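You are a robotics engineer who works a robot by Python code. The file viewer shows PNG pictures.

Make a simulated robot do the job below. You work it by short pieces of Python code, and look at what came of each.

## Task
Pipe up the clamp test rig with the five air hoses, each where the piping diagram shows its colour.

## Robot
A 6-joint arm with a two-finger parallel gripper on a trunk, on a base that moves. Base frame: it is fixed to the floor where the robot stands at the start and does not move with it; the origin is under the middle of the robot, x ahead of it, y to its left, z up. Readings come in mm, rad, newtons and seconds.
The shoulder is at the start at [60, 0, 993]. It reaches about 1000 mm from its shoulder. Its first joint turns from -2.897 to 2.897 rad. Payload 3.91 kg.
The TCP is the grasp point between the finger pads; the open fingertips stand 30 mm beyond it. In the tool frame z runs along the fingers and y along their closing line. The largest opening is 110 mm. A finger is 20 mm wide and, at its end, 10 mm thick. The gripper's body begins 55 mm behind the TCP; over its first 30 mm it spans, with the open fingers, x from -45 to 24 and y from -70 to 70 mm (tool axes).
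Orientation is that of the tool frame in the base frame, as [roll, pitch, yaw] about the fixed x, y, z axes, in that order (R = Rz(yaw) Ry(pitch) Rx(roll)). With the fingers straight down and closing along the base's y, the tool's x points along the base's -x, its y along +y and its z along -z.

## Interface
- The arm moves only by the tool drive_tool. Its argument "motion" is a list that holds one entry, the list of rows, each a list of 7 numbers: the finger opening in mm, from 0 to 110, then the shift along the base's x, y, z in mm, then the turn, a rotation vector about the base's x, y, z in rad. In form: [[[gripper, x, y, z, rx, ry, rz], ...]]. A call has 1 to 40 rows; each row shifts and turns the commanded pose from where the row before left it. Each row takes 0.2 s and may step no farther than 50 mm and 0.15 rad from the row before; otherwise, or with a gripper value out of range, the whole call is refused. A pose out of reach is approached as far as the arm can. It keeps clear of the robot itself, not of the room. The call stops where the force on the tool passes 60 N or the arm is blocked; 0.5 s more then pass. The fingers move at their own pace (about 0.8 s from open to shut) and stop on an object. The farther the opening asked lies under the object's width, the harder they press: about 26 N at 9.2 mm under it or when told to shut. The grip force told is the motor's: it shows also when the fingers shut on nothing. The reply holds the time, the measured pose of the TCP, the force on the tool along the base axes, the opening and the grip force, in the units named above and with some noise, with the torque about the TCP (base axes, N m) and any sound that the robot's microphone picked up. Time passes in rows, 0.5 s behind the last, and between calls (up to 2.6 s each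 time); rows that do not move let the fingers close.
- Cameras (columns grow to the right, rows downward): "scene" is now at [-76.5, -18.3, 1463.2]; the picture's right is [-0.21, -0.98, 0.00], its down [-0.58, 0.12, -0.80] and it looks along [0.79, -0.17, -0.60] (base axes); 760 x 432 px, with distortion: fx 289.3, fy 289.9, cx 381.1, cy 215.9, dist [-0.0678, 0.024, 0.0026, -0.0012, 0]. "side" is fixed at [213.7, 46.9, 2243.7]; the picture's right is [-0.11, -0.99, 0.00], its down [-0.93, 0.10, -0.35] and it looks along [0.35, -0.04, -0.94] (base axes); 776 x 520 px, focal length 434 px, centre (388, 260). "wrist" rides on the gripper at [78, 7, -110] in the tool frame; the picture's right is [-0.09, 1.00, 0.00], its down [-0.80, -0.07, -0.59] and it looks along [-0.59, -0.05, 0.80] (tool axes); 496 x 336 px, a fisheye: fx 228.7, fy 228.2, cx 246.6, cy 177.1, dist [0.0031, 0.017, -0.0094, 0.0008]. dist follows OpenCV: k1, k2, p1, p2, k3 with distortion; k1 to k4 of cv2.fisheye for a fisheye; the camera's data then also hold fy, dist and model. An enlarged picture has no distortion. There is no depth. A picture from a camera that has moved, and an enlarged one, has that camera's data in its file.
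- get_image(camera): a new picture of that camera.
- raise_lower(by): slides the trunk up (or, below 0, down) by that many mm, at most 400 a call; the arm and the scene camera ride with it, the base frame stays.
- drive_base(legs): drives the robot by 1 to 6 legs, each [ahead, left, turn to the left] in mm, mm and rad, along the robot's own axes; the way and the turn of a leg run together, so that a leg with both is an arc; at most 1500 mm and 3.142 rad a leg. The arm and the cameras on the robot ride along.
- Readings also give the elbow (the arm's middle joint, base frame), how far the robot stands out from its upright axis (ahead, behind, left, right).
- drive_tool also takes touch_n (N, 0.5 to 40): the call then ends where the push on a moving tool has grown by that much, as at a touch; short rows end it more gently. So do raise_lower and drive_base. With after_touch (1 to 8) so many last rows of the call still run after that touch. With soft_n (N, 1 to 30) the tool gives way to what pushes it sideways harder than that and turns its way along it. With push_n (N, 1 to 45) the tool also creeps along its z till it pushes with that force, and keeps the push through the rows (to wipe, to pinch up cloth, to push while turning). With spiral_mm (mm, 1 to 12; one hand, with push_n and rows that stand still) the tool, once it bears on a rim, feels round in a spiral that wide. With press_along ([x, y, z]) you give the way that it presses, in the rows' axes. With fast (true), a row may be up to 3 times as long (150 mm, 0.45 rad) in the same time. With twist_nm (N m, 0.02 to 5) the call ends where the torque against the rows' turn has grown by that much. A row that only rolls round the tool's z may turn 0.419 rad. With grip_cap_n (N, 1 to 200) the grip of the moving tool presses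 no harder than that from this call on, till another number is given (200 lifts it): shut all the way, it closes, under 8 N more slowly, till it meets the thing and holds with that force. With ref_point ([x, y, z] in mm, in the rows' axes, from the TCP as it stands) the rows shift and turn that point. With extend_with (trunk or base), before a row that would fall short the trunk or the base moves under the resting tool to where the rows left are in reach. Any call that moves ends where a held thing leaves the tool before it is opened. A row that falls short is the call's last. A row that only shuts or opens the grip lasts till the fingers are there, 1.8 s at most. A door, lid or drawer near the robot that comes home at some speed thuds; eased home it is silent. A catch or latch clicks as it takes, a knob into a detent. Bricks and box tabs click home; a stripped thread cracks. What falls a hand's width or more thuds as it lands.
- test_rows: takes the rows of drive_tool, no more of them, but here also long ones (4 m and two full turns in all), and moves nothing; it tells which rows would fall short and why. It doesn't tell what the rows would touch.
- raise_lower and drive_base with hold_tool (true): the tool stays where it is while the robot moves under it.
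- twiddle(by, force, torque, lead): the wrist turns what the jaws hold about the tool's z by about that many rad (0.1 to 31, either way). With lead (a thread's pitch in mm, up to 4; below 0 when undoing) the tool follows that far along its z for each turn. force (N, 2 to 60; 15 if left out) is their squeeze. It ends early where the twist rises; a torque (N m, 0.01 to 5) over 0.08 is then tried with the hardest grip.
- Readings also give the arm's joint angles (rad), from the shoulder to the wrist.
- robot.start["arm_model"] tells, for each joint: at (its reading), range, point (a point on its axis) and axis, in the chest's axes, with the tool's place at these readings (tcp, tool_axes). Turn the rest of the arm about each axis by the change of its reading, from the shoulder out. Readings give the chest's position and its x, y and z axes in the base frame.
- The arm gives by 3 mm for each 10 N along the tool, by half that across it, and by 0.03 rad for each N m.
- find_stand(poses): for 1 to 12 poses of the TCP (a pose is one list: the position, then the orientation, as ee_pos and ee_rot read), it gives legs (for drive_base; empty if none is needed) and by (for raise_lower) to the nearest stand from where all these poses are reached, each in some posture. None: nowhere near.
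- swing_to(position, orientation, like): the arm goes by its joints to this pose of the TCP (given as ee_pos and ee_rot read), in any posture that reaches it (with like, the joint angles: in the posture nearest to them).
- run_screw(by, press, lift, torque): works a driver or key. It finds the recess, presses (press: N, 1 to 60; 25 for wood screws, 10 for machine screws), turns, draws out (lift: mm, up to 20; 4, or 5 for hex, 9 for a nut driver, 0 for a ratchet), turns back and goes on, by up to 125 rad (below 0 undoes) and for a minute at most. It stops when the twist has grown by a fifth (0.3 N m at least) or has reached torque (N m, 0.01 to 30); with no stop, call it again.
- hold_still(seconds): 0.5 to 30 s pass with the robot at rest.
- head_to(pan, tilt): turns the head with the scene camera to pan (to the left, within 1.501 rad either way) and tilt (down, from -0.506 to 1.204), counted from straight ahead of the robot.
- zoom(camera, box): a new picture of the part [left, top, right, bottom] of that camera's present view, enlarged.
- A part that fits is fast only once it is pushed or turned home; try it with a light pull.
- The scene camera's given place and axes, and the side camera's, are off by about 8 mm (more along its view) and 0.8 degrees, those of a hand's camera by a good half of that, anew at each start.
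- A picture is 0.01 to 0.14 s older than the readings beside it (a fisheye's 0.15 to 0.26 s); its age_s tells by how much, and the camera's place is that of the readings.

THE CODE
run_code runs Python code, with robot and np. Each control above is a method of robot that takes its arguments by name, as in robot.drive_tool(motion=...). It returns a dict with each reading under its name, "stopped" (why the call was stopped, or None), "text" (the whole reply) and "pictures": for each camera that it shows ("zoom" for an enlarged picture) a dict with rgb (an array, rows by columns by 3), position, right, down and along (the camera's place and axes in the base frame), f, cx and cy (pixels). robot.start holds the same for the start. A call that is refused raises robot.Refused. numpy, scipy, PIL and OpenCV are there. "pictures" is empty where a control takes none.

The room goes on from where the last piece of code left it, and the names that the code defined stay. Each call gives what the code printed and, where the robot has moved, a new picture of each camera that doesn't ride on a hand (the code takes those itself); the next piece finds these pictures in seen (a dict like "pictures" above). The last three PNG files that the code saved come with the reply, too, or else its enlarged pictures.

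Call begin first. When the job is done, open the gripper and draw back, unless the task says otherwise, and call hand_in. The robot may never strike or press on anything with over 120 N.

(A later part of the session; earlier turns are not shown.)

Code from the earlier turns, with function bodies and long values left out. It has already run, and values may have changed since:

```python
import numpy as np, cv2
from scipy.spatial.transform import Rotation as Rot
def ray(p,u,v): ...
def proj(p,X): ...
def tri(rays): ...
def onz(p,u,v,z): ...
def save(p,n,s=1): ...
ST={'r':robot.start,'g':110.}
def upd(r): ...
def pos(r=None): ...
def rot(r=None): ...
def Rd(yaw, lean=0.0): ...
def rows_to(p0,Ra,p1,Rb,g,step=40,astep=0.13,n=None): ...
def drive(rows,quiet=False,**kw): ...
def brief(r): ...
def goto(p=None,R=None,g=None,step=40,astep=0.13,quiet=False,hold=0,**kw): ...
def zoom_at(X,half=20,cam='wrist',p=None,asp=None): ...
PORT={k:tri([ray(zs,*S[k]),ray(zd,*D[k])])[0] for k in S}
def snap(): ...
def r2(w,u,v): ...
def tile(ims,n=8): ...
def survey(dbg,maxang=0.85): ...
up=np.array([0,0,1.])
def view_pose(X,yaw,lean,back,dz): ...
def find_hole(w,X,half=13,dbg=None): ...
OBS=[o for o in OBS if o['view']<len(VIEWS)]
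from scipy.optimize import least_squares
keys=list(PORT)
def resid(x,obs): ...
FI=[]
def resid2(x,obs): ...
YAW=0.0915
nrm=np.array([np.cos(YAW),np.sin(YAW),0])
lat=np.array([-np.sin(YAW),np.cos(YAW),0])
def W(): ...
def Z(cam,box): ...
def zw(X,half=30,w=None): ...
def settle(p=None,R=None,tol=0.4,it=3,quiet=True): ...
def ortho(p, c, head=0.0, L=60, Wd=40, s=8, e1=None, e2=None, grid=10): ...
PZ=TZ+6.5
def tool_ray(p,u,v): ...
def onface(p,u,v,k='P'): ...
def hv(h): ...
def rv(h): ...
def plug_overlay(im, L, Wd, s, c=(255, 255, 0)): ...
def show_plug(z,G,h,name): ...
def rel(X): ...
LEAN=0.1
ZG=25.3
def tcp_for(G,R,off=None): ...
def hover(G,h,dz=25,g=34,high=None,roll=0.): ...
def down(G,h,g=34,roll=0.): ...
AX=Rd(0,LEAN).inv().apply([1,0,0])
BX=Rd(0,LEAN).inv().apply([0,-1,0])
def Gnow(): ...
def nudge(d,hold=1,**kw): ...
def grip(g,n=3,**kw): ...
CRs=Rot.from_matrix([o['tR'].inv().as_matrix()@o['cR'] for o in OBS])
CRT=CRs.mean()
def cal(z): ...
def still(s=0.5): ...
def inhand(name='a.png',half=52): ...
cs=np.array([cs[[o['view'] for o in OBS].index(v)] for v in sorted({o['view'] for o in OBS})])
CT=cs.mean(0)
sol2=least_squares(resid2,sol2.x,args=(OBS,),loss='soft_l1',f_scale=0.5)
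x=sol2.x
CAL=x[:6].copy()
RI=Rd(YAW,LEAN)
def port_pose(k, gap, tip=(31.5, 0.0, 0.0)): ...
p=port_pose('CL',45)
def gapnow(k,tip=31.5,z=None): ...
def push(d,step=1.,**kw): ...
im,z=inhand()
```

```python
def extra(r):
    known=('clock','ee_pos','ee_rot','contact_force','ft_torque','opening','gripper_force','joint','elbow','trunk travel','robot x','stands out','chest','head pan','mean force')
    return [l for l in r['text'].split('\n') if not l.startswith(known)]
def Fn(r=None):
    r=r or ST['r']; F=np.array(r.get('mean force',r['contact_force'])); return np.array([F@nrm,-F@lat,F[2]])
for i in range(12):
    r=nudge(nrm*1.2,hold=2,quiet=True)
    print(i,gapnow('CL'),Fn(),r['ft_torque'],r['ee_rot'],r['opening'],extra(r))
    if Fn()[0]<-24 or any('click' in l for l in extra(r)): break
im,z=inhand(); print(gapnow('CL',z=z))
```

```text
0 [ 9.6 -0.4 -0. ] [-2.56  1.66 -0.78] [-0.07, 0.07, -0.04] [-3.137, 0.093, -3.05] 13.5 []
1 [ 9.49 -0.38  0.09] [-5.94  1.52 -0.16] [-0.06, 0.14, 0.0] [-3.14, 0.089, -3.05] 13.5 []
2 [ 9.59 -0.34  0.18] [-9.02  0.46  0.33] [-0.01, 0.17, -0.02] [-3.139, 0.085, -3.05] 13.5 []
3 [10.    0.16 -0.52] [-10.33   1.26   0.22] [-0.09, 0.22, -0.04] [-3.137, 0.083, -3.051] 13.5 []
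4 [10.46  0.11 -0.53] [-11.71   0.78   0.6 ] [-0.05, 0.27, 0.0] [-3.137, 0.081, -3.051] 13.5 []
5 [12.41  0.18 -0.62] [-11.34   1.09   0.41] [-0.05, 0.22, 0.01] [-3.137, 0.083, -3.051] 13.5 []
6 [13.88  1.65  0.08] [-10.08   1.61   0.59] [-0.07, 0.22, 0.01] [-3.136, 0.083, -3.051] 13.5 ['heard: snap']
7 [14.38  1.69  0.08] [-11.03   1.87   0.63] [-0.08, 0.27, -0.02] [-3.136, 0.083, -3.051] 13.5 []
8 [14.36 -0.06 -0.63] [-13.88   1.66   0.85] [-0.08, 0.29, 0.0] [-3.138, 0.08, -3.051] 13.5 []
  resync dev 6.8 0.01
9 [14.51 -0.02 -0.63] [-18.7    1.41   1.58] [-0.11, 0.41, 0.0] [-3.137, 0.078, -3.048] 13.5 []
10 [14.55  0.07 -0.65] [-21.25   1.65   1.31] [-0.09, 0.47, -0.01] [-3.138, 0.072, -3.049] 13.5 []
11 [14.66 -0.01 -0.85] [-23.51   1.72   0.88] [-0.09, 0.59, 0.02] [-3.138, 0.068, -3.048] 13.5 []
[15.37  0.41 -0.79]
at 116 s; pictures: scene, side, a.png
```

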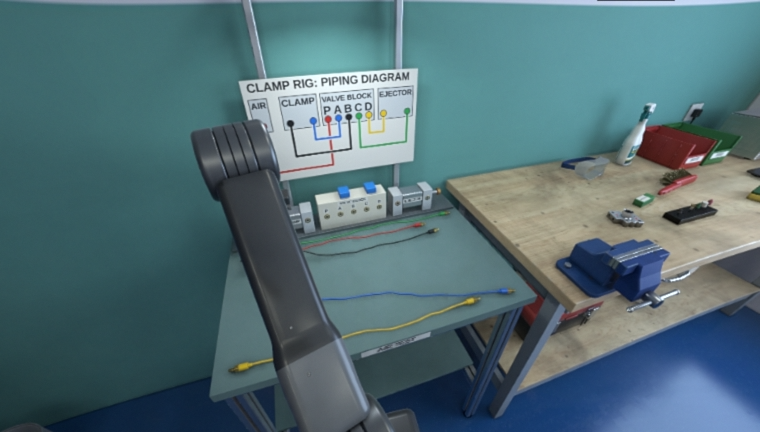

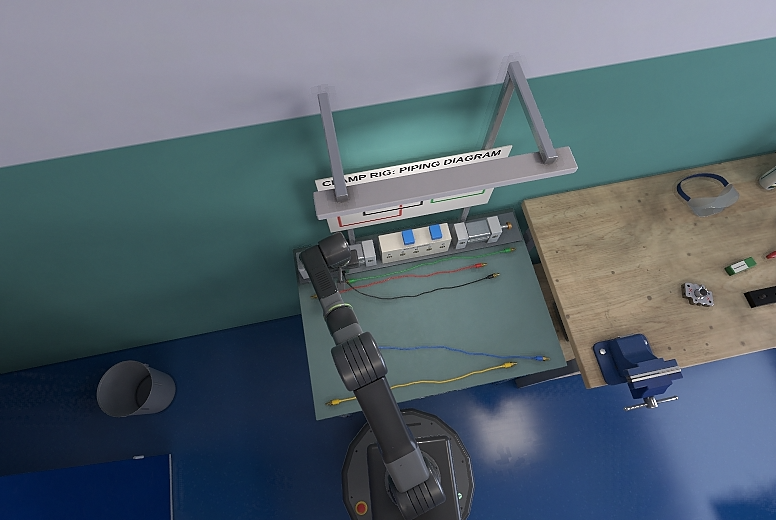

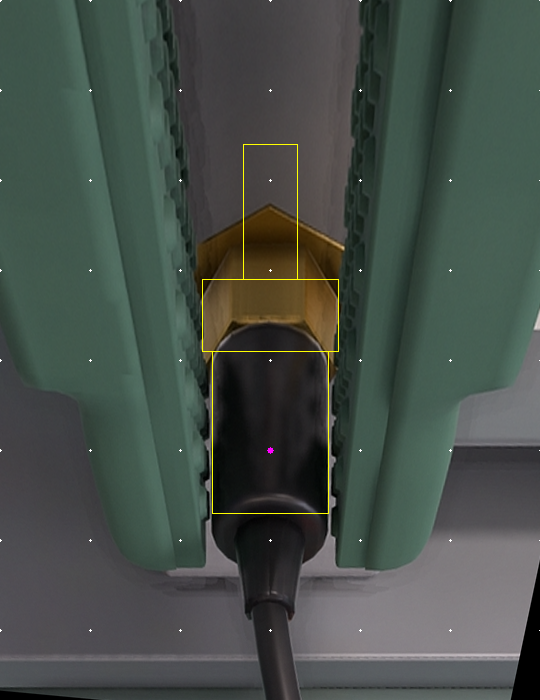

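```python
def resync(): still(); ST['cp']=pos(); ST['cR']=rot()
def pull_test(k,F=6.):
    f=Fn()[0]
    if f<-3: nudge(nrm*f/3.0,hold=2,quiet=True)
    g0=gapnow(k)[0]
    for i in range(8):
        r=nudge(-nrm*1.0,hold=2,quiet=True)
        if Fn()[0]>F: break
    print('pull',Fn(),'moved',round(gapnow(k)[0]-g0,2),'steps',i+1,extra(r))
    ok=Fn()[0]>F
    nudge(nrm*max(0,Fn()[0])/3.0,hold=2,quiet=True); print('rest',Fn()); resync()
    return ok
print(pull_test('CL'))
grip(30)
goto(ST['cp']+up*25-nrm*8,step=8,quiet=True); goto(ST['cp']+up*25-nrm*30,step=15,hold=2,quiet=True)
w=W(); save(w,'a.png',2); save(zw(PORT['CL']-nrm*15,40,w),'b.png',2)
```

```text
resync dev 6.6 0.015
pull [ 6.28  0.8  -0.9 ] moved 0.33 steps 4 []
rest [ 1.33  0.71 -0.99]
True
t 121.9 pos [696.8, 150.4, 936.5] rot [-3.138, 0.095, -3.049] F [-0.2, -0.3, 0.4] T [0.0, 0.0, -0.02] op 29.4 gf 0.0 stop None
   > mean force: [0.68, -0.38, -0.07]
at 124 s; pictures: scene, side, a.png, b.png
```

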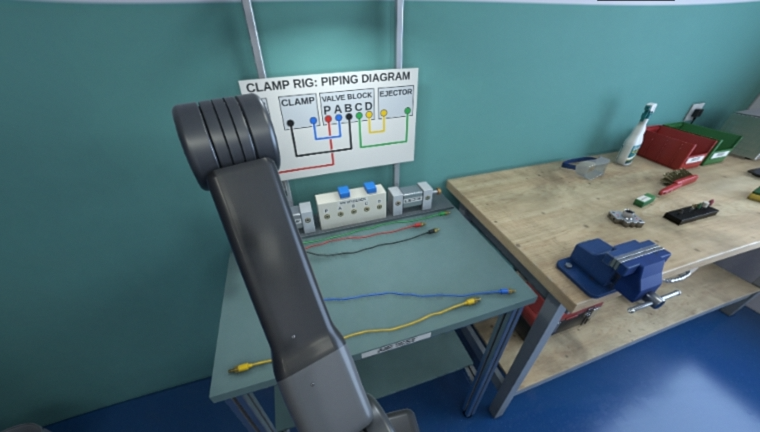

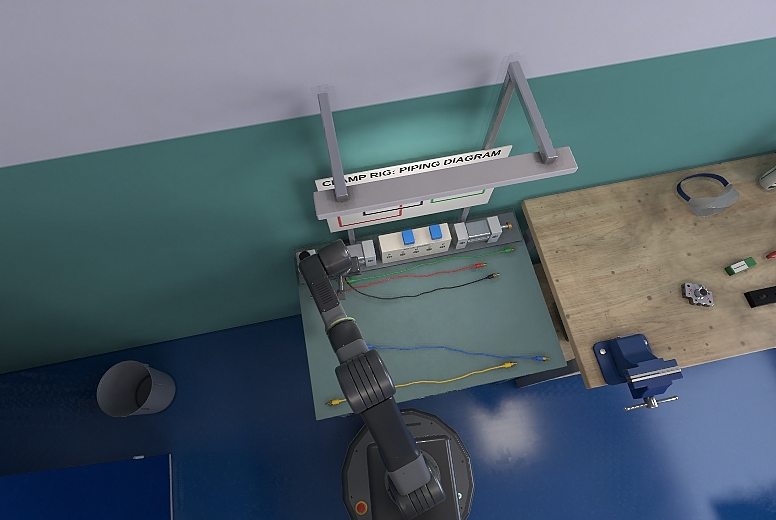

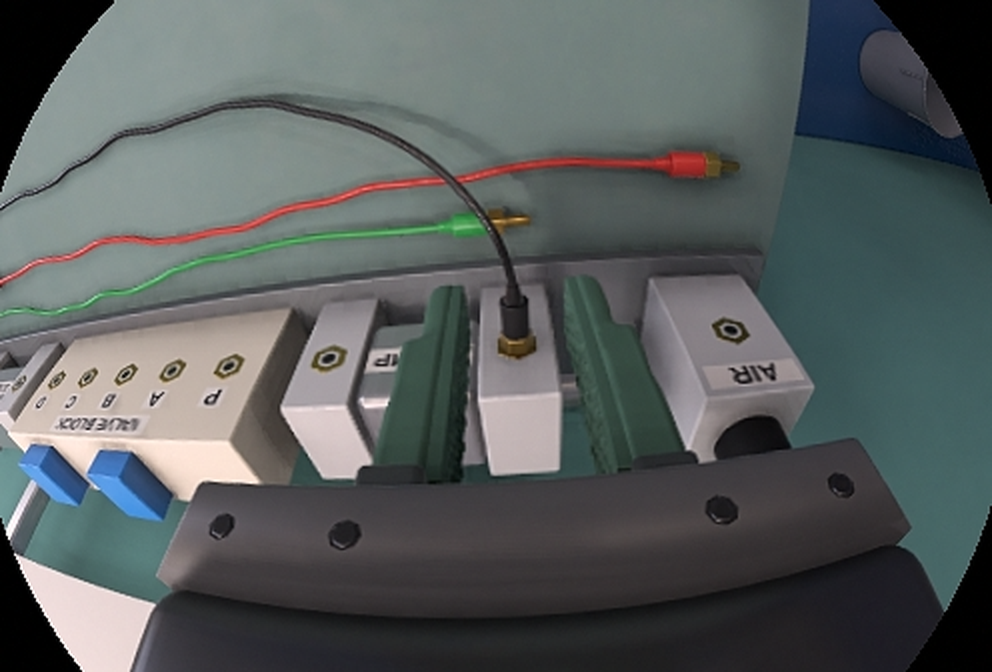

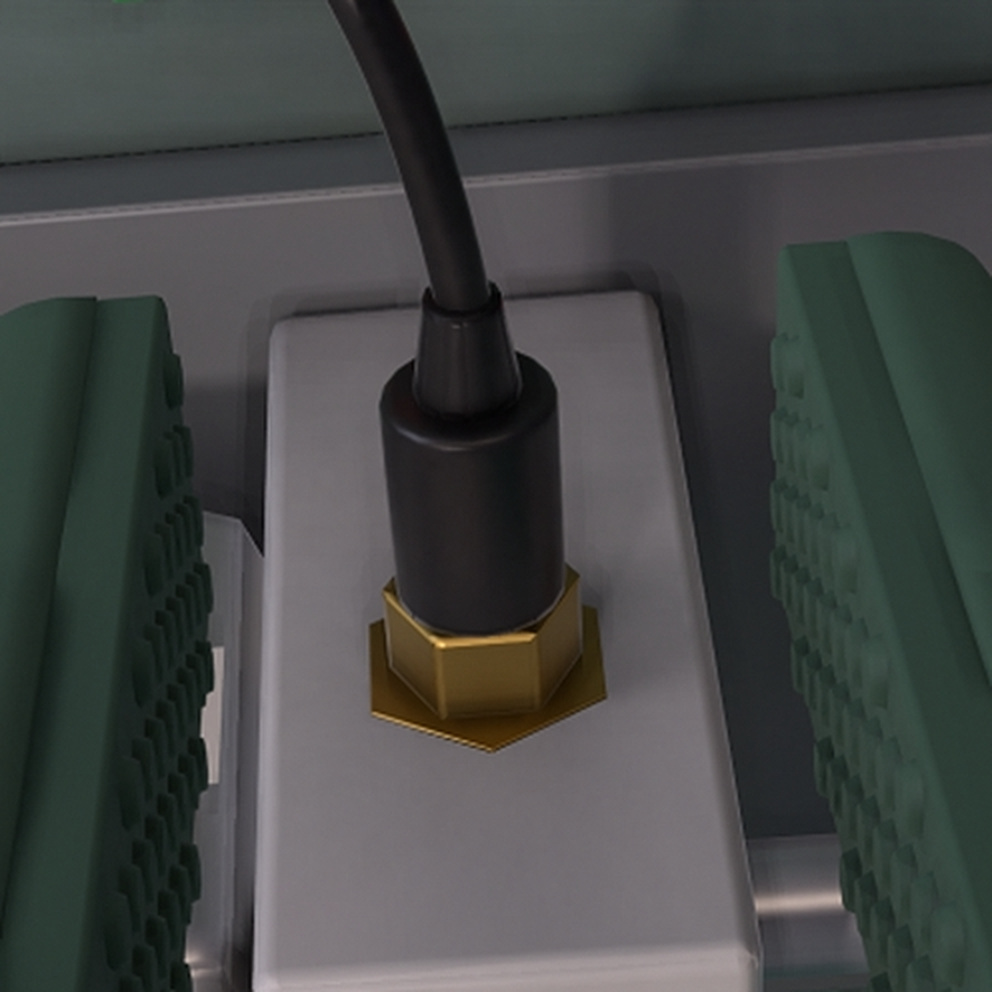

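```python
def two(p,rear,tip,sc=2):
    a=onz(p,rear[0]/sc,rear[1]/sc,PZ); b=onz(p,tip[0]/sc,tip[1]/sc,PZ); h=np.arctan2(*(b-a)[1::-1])
    return b-hv(h)*33.5,h
G,h=two(w,(655,164),(739,166)); print(G,h,(G-PORT['AIR'])@nrm)
def hover(G,h,dz=25,g=34,high=None,roll=0.,**kw):
    R=Rot.from_rotvec(hv(h)*roll)*Rd(h,LEAN); p=tcp_for(G,R)
    if high is not None: goto([p[0],p[1],high],R,g=g,quiet=True)
    r=goto(p+up*dz,R,g=g,quiet=True,step=20,**kw); still()
    w=W(); z=zw(G+hv(h)*10,48,w); return w,z
goto([620,200,1010],quiet=True)
w,z=hover(G,h,high=1010,touch_n=5,g=30)
show_plug(z,G,h,'a.png'); save(w,'b.png',2); save(Z('side',[270,230,370,310]),'c.png')
```

```text
[643.22 236.46 856.  ] 1.6701687599311252 -65.01406298243403
at 133 s; pictures: scene, side, a.png, b.png, c.png
```

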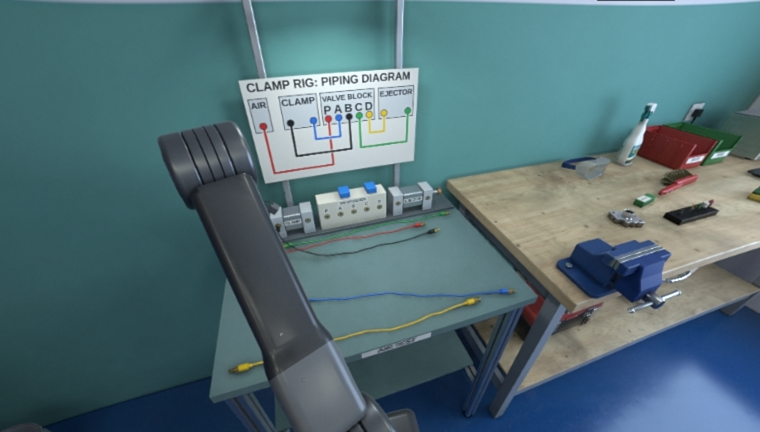

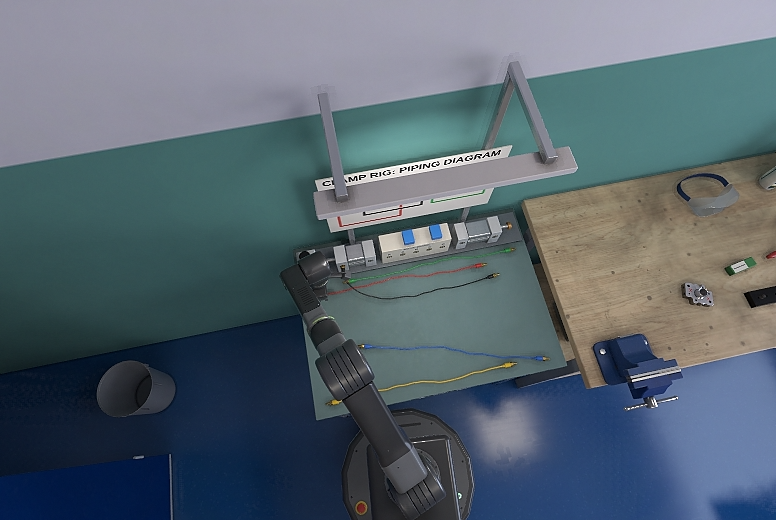

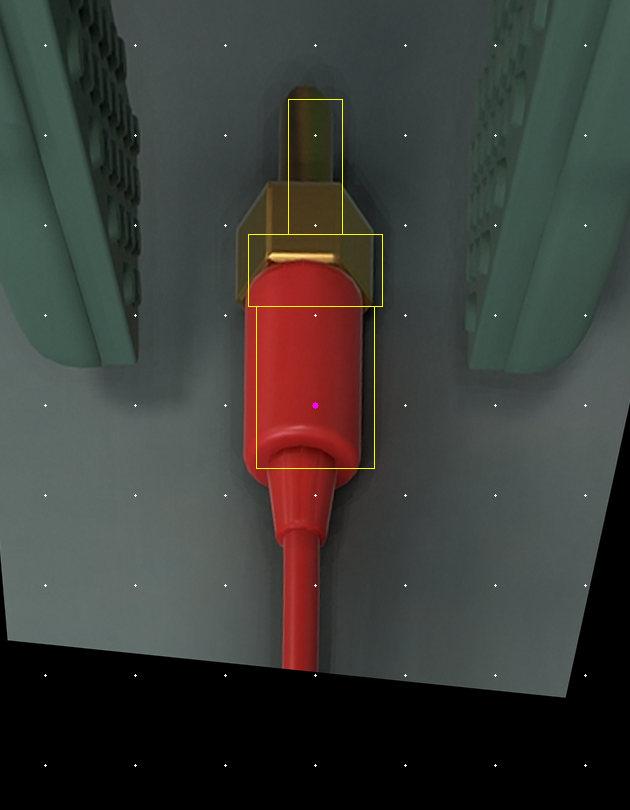

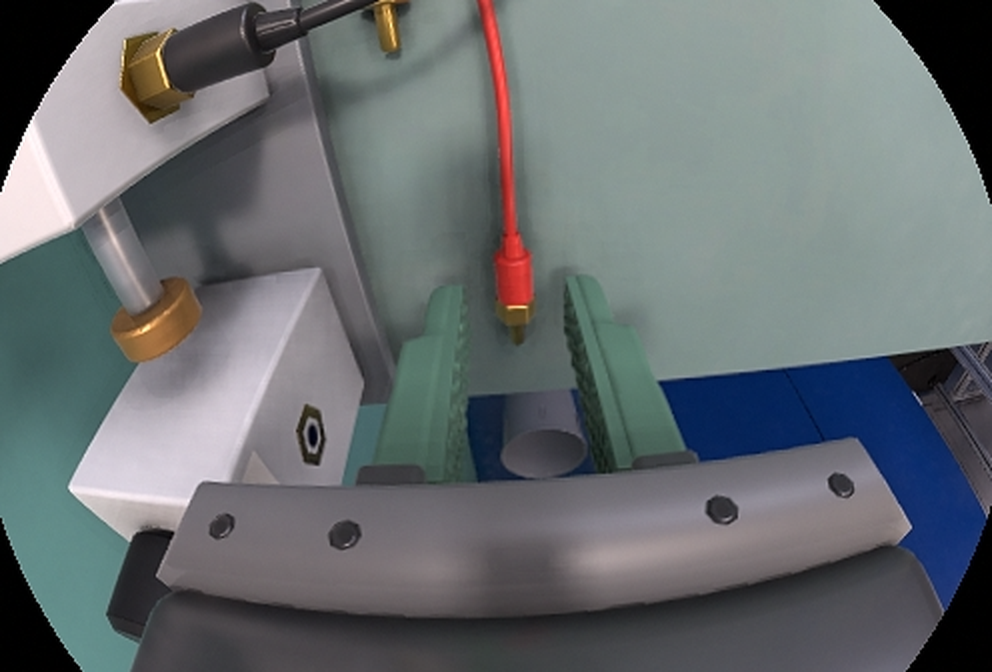

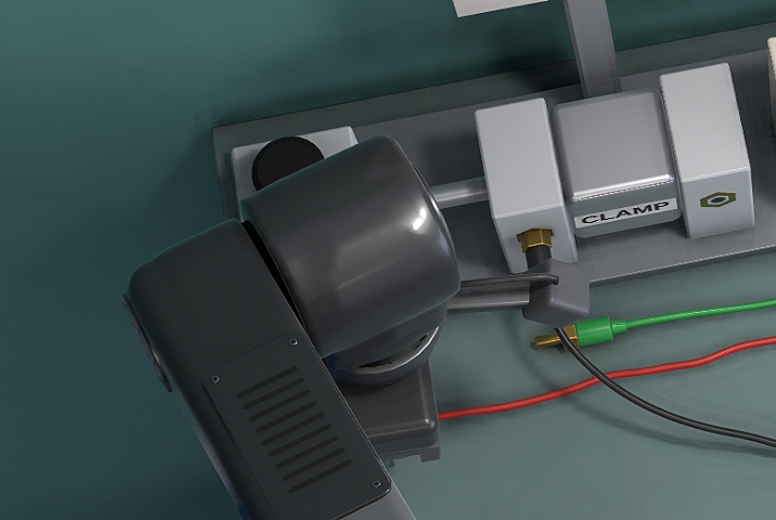

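```python
def down(G,h,z,g=None,roll=0.,fwd=1.5):
    g=g or ST['g']
    R=Rot.from_rotvec(hv(h)*roll)*Rd(h,LEAN); p=tcp_for(G+hv(h)*fwd,R)
    ST['cp']=z['tp'].copy(); ST['cR']=z['tR']
    r=goto(p+up*4,R,g=g,step=6,quiet=True,touch_n=6)
    if r['stopped']: return False
    r=drive([[g,0,0,-1.,0,0,0]]*10,touch_n=3,quiet=True)
    print('touch at dz',round(pos()[2]-p[2],2))
    if r['stopped']: drive([[g,0,0,0.6,0,0,0],[g,0,0,0,0,0,0]],quiet=True)
    return True
_brief=brief
def brief(r):
    print('t',r['clock'],'pos',r['ee_pos'],'rot',r['ee_rot'],'F',r.get('mean force',r['contact_force']),'op',r['opening'],'gf',r['gripper_force'],[l[:70] for l in extra(r)])
G=G+hv(h)*0.7-rv(h)*1.2; h-=0.01
down(G,h,z)
im,z=inhand()
```

```text
t 136.1 pos [641.5, 237.2, 880.8] rot [-3.137, 0.097, -1.479] F [0.6, 0.2, 0.5] op 29.4 gf 0.1 ['stopped in row 6: the force on the tool changed by as much as was aske']
touch at dz -0.37
at 137 s; pictures: scene, side, a.png
```

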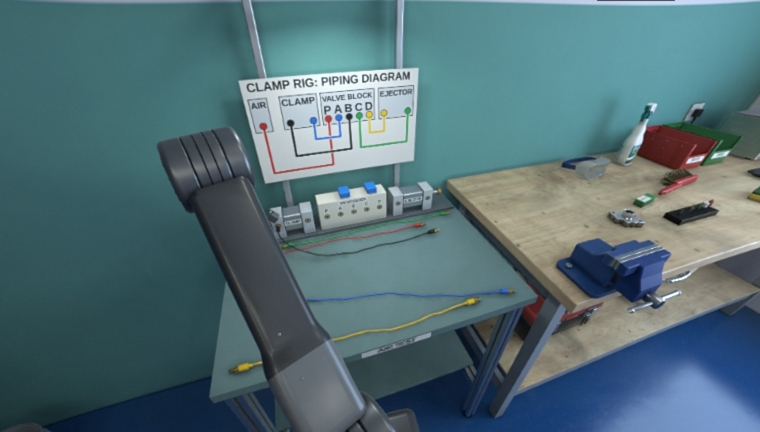

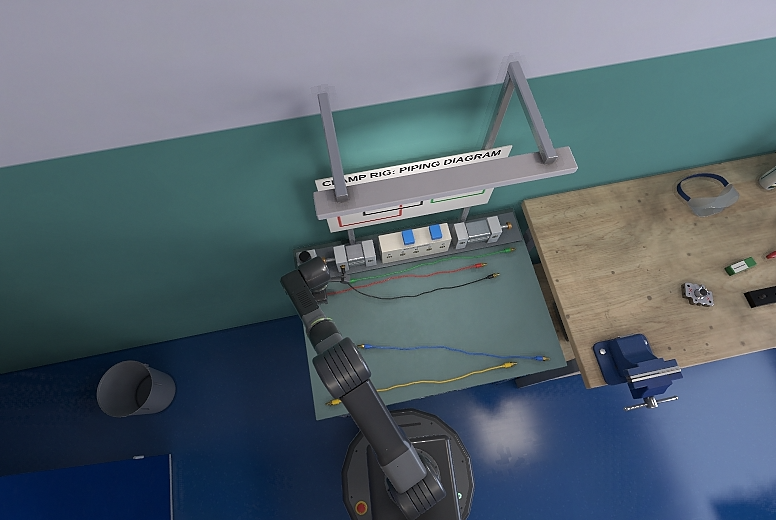

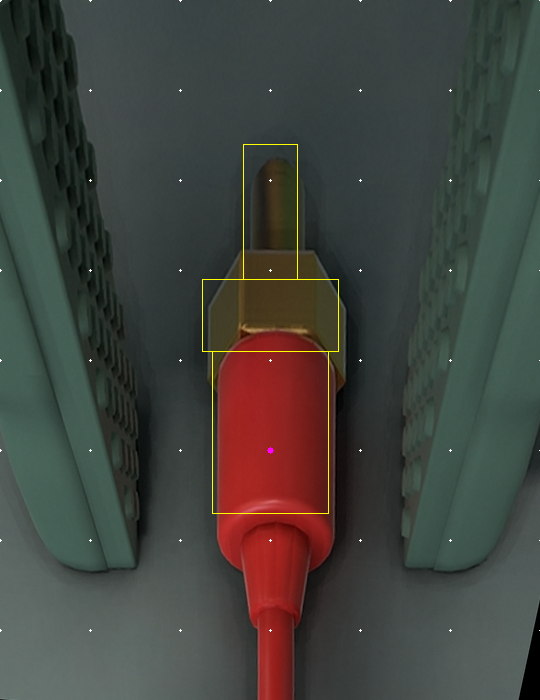

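```python
nudge(-hv(h)*1.0,quiet=True)
grip(16,quiet=True); grip(0); resync()
goto(ST['cp']+up*25-nrm*15,step=6,quiet=True)
i1,_=inhand(None)
goto([615,245,950],step=12,quiet=True)
goto(port_pose('AIR',45)+up*10,RI,step=12,astep=0.1,quiet=True)
goto(port_pose('AIR',10),step=8,hold=2)
i2,z=inhand(None); save(np.hstack([i1,i2]),'a.png'); print(gapnow('AIR'),gapnow('AIR',z=z))
```

```text
t 139.7 pos [640.4, 236.7, 882.1] rot [-3.138, 0.098, -1.479] F [0.03, -0.2, -0.22] op 13.6 gf 26.1 []
t 148.9 pos [665.1, 255.0, 937.6] rot [3.141, 0.096, -3.048] F [0.18, 0.18, -0.54] op 13.7 gf 26.0 []
[-7.55  0.22 -0.19] [-9.46  0.6  -0.62]
at 150 s; pictures: scene, side, a.png
```

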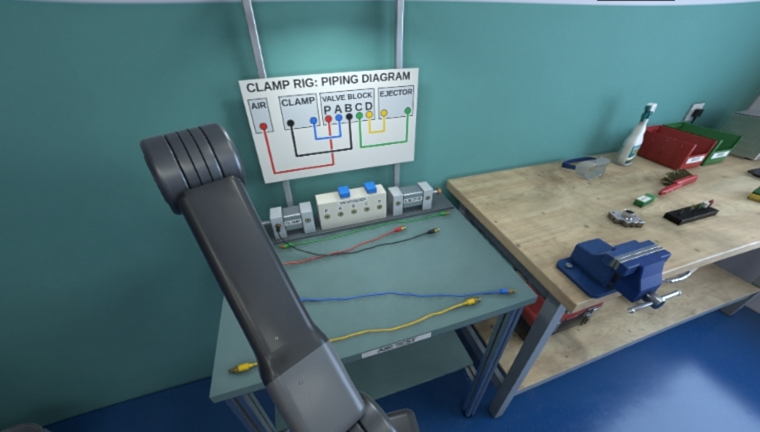

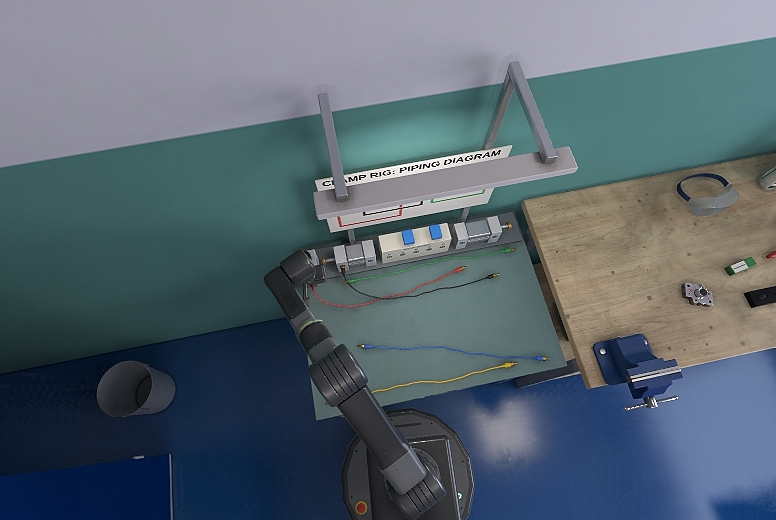

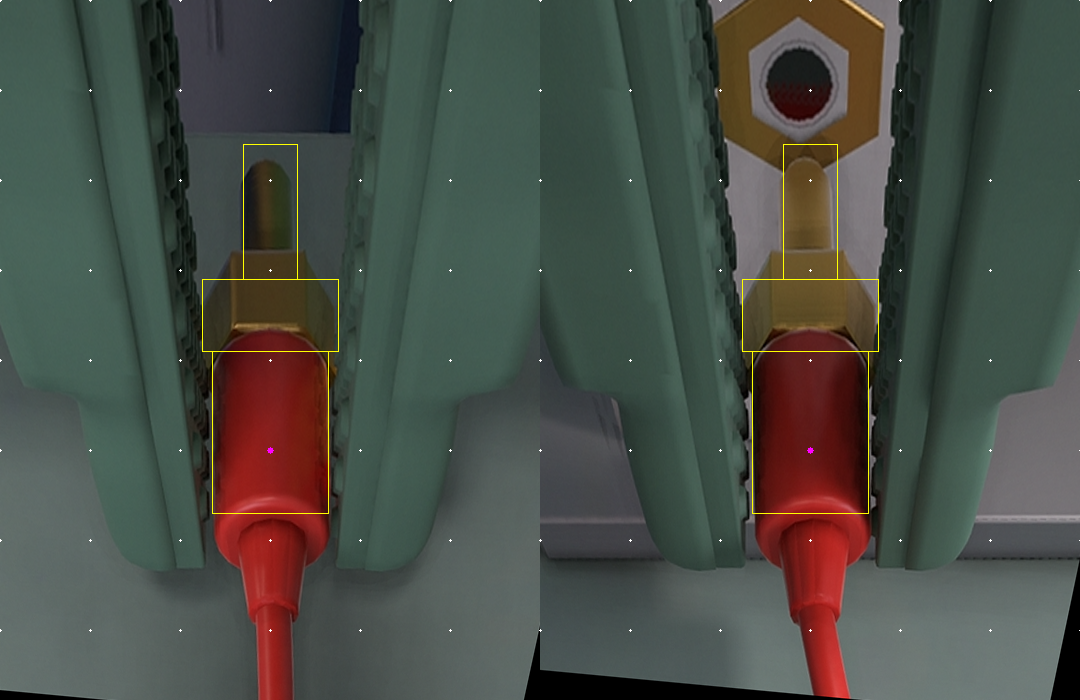

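```python
def insert(k,dright=0.,dup=0.,tip=31.):
    nudge(-lat*dright+up*dup+nrm*4,quiet=True)
    g=ST['g']; r=drive([[g,*map(float,nrm*1.0),0,0,0]]*22,touch_n=7,quiet=True); still()
    d=gapnow(k,tip); print('first stop',d,Fn())
    if d[0]<5: print('NOT IN'); return False
    snap=any('snap' in l for l in extra(r))
    for i in range(16):
        r=nudge(nrm*1.3,hold=2,quiet=True); ex=extra(r)
        print('  ',i,gapnow(k,tip),Fn(),ex)
        snap|=any('snap' in l for l in ex)
        if Fn()[0]<(-17 if snap else -28): break
    return snap
def release(g=28):
    grip(g,quiet=True)
    goto(ST['cp']+up*25-nrm*6,step=8,quiet=True); goto(ST['cp']+up*25-nrm*30,step=15,hold=2,quiet=True)
def finish(k,**kw):
    ok=insert(k,**kw)
    im,z=inhand(None)
    if ok and pull_test(k):
        release(); w=W(); z=zw(PORT[k]-nrm*15,40,w)
        save(np.hstack([im,cv2.resize(z['rgb'],(700,700))[::-1,::-1]]),'a.png'); save(w['rgb'][::-1,::-1],'b.png',2)
    else: save(im,'a.png'); print('CHECK')
finish('AIR',dright=-0.7,dup=0.5,tip=30.7)
```

```text
t 154.3 pos [682.0, 257.4, 937.3] rot [3.141, 0.097, -3.05] F [0.4, -0.8, -0.8] op 13.6 gf 26.0 ['stopped in row 18: the force on the tool changed by as much as was ask']
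first stop [ 8.69 -0.53 -0.48] [ 0.76  0.36 -0.23]
   0 [ 8.63 -0.4  -0.3 ] [-3.43 -0.24  0.47] []
   1 [ 8.75 -0.38 -0.31] [-7.38 -1.28  1.39] []
   2 [ 8.54  0.31 -0.31] [-9.52 -0.65  0.97] []
   3 [9.92 0.54 0.48] [-11.78  -0.49   1.23] []
   4 [11.15  0.36  0.38] [-11.57  -1.07  -0.29] []
   5 [14.25 -0.37 -0.02] [-10.12  -0.77  -1.1 ] ['heard: snap']
   6 [14.96  0.73  0.58] [-11.06  -0.9    0.35] []
   7 [15.05  0.69  0.57] [-14.15  -0.55   0.78] []
   8 [15.21  0.67  0.47] [-19.3    0.37   0.93] []
pull [ 6.14 -0.72 -3.08] moved -0.08 steps 2 []
rest [-0.36 -0.57 -2.59]
at 168 s; pictures: scene, side, a.png, b.png
```

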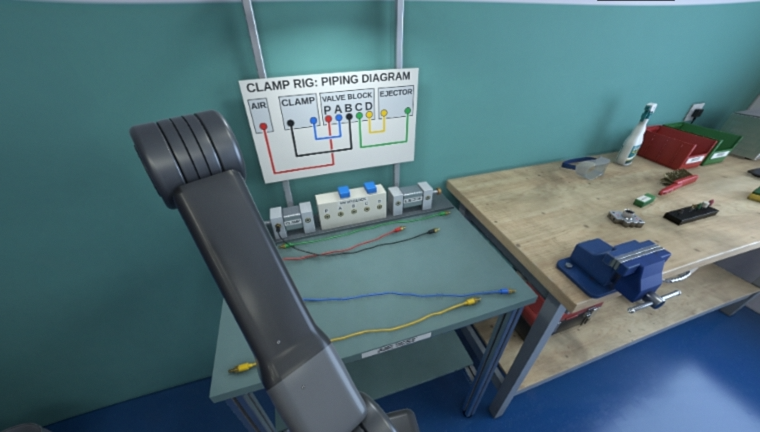

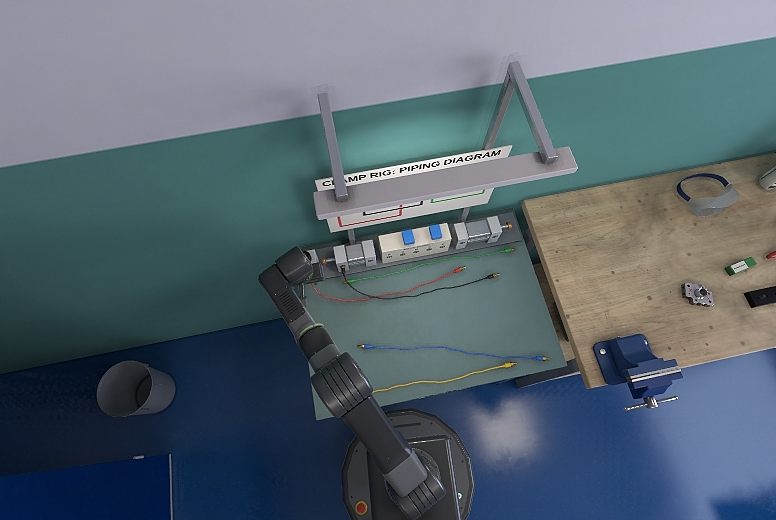

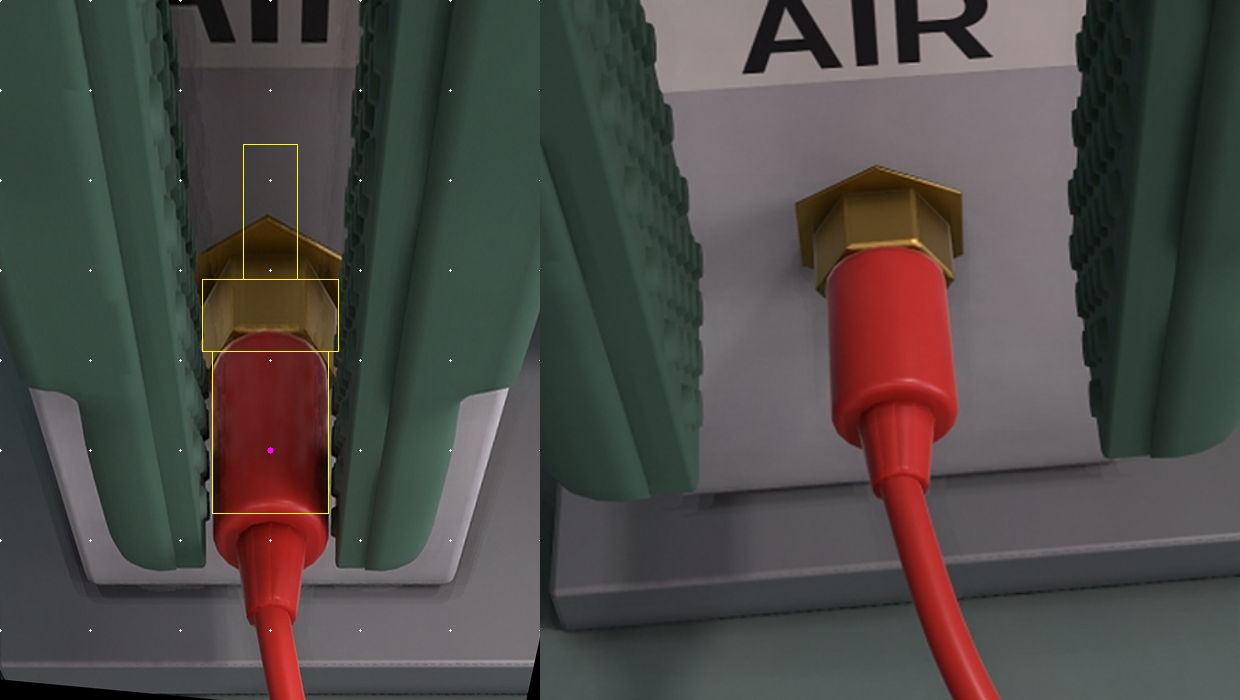

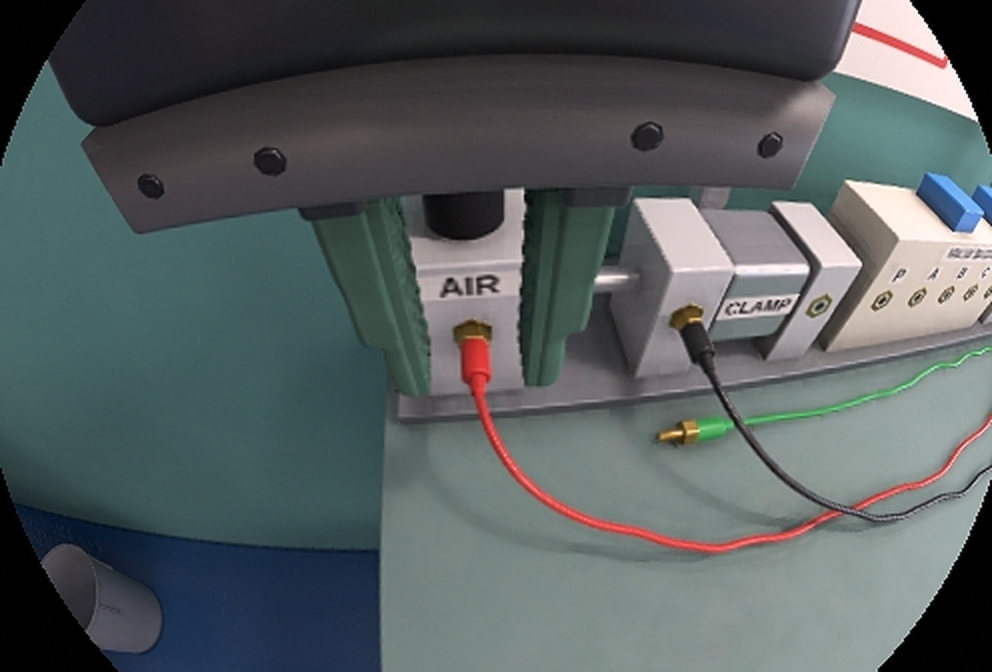

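```python
def flip(w,name,s=2): save(np.ascontiguousarray(w['rgb'][::-1,::-1]),name,s)
def topview(w,c,L=200,Wd=330,s=1.6,name='a.png',z=None):
    c=np.array([c[0],c[1],PZ if z is None else z]); im=ortho(w,c,0,L,Wd,s,grid=0)
    for X in np.arange(np.ceil((c[0]-L)/50)*50,c[0]+L,50):
        v=int((c[0]+L-X)*s); cv2.putText(im,str(int(X)),(2,v),0,0.45,(255,255,255),1)
        for Y in np.arange(np.ceil((c[1]-Wd)/50)*50,c[1]+Wd,50):
            u=int((c[1]+Wd-Y)*s); cv2.circle(im,(u,v),2,(255,255,255),-1)
    for Y in np.arange(np.ceil((c[1]-Wd)/50)*50,c[1]+Wd,50): cv2.putText(im,str(int(Y)),(int((c[1]+Wd-Y)*s)-14,im.shape[0]-4),0,0.45,(255,255,255),1)
    save(im,name)
    return lambda u,v: np.array([c[0]+L-v/s,c[1]+Wd-u/s,PZ])
goto([620,200,1030],quiet=True)
goto([640,-200,1060],Rd(YAW,0),g=110,hold=2,quiet=True); w=W()
T=topview(w,[600,-200]); flip(w,'b.png')
```

```text
at 173 s; pictures: scene, side, a.png, b.png
```

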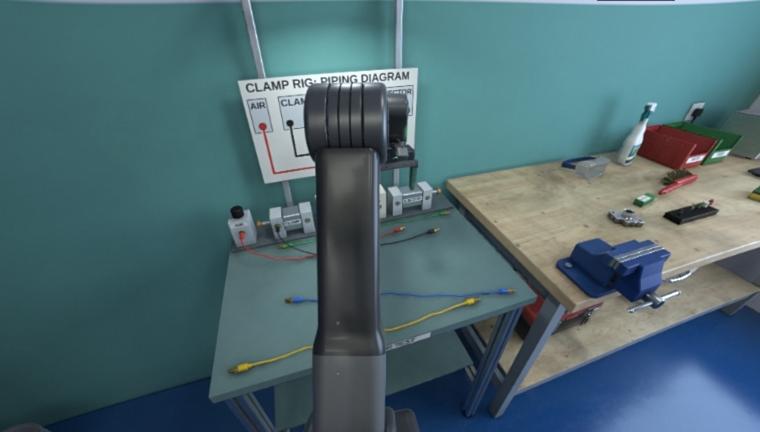

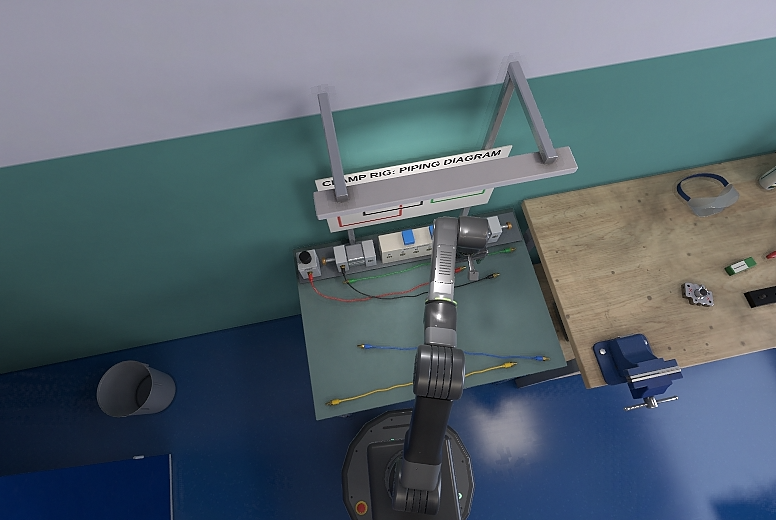

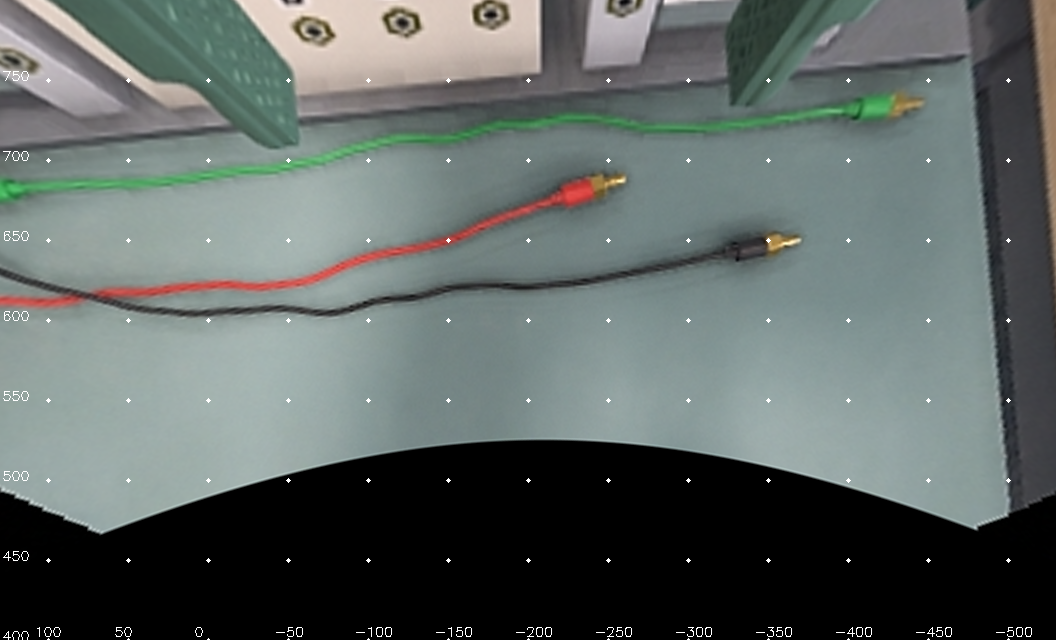

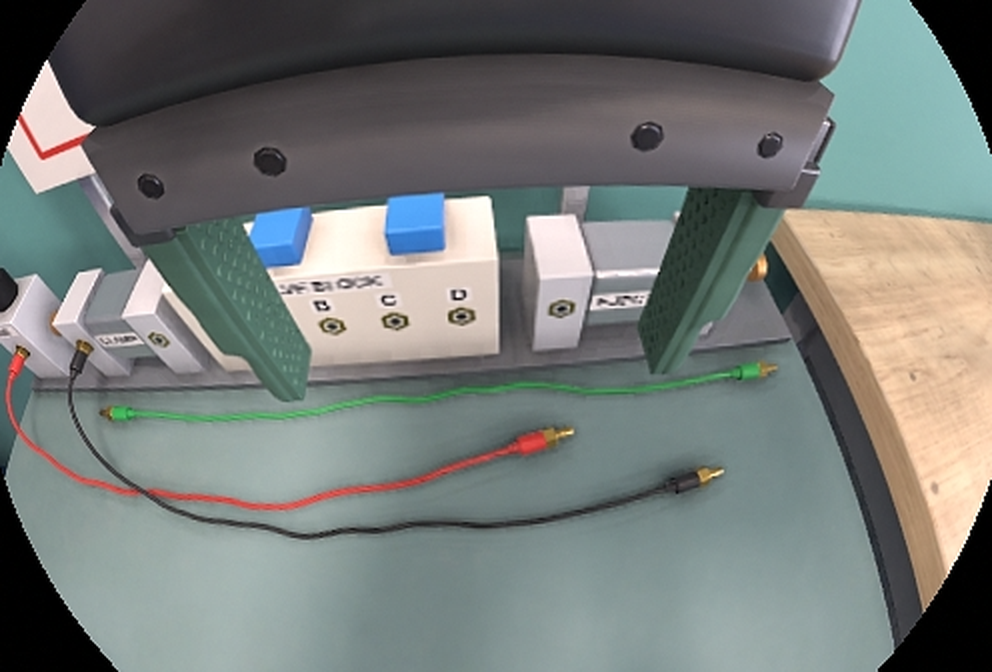

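```python
def fromT(rear,tip):
    a=T(*rear); b=T(*tip); h=np.arctan2(*(b-a)[1::-1]); return b-hv(h)*33.5,h
G,h=fromT((555,199),(626,179)); print(G,h)
w,z=hover(G,h,high=1010,touch_n=5,g=30)
show_plug(z,G,h,'a.png'); flip(w,'b.png')
```

```text
[ 679.04 -229.    856.  ] -1.2962210453552712
at 180 s; pictures: scene, side, a.png, b.png
```

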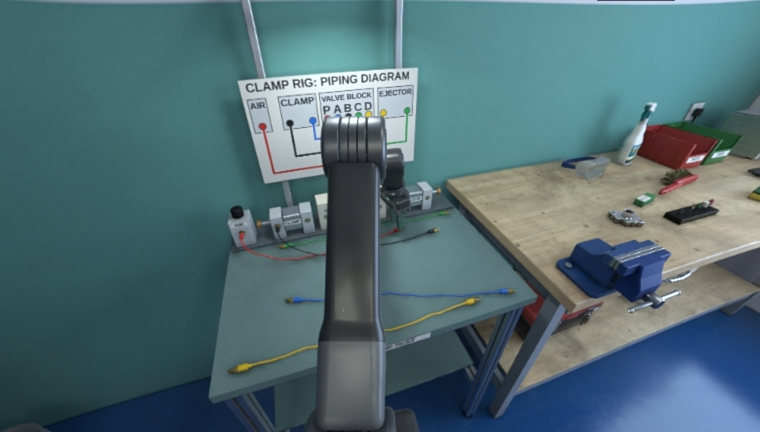

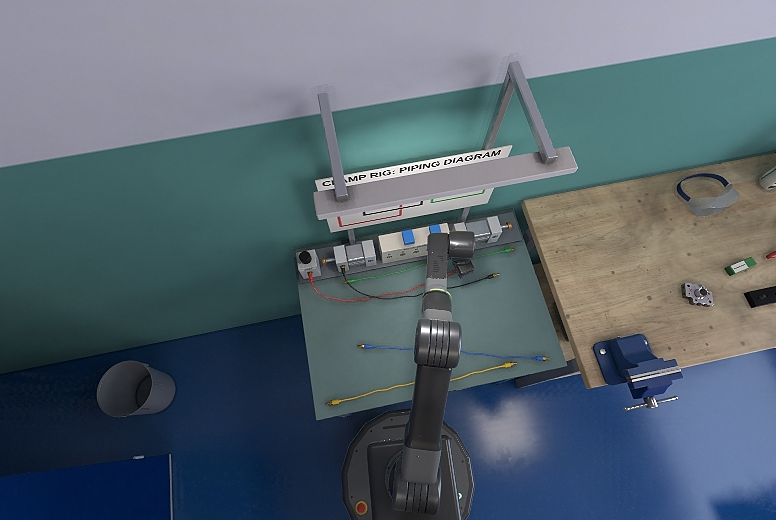

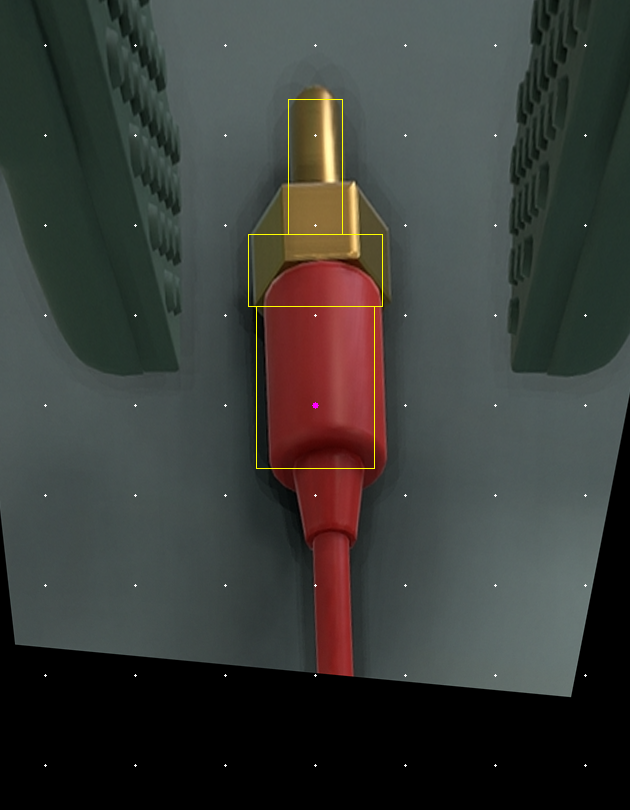

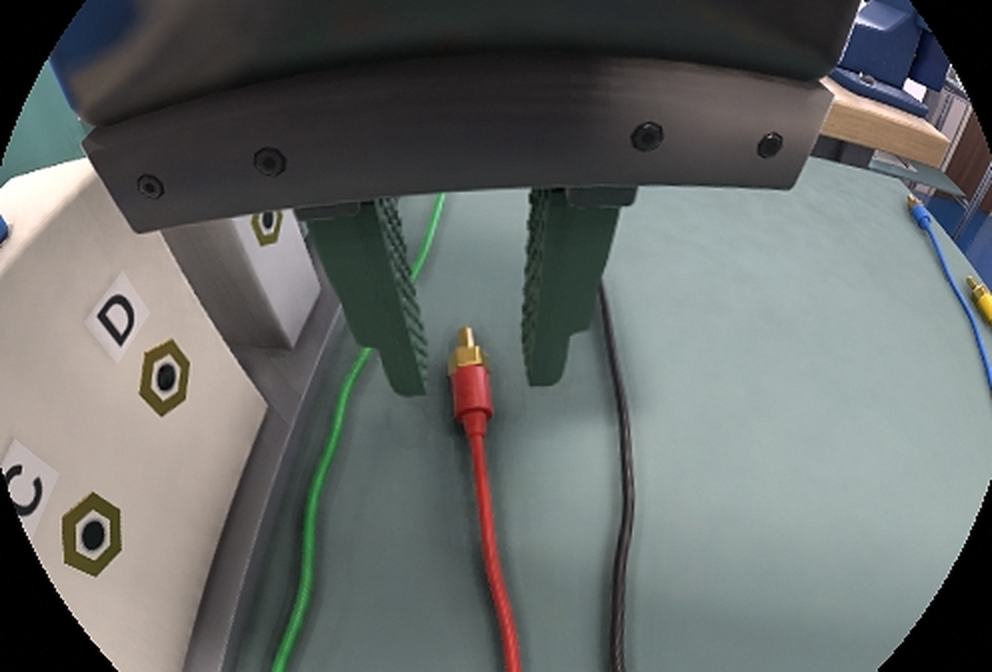

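```python
def adj(G,h,tip,rear):
    # pixel of tip silhouette and of the boot's end in the show_plug picture
    def P(q): return G+hv(h)*(45-q[1]/9)+rv(h)*(q[0]/9-35)
    a,b=P(rear),P(tip); h2=np.arctan2(*(b-a)[1::-1]); return b-hv(h2)*34.7,h2
def take(G,h,z,lift=None,**kw):
    if not down(G,h,z,fwd=0.3,**kw): print('blocked'); return
    i0,_=inhand(None)
    grip(16,quiet=True); grip(0); resync()
    goto(ST['cp']+(up*25 if lift is None else lift),step=6,quiet=True)
    i1,_=inhand(None); save(np.hstack([i0,i1]),'a.png')
G,h=adj(G,h,(314,87),(332,540)); print(G,h)
take(G,h,z,lift=up*25-nrm*8)
```

```text
[ 678.   -229.98  856.  ] -1.2565068385220322
t 183.7 pos [679.5, -228.1, 880.0] rot [3.141, 0.098, 1.887] F [-0.4, -0.4, 0.2] op 30.1 gf 0.2 ['stopped in row 8: the force on the tool changed by as much as was aske']
touch at dz -1.17
t 187.0 pos [679.4, -228.2, 880.3] rot [-3.14, 0.096, 1.887] F [-0.01, 0.08, 0.02] op 11.6 gf 26.2 []
at 189 s; pictures: scene, side, a.png
```

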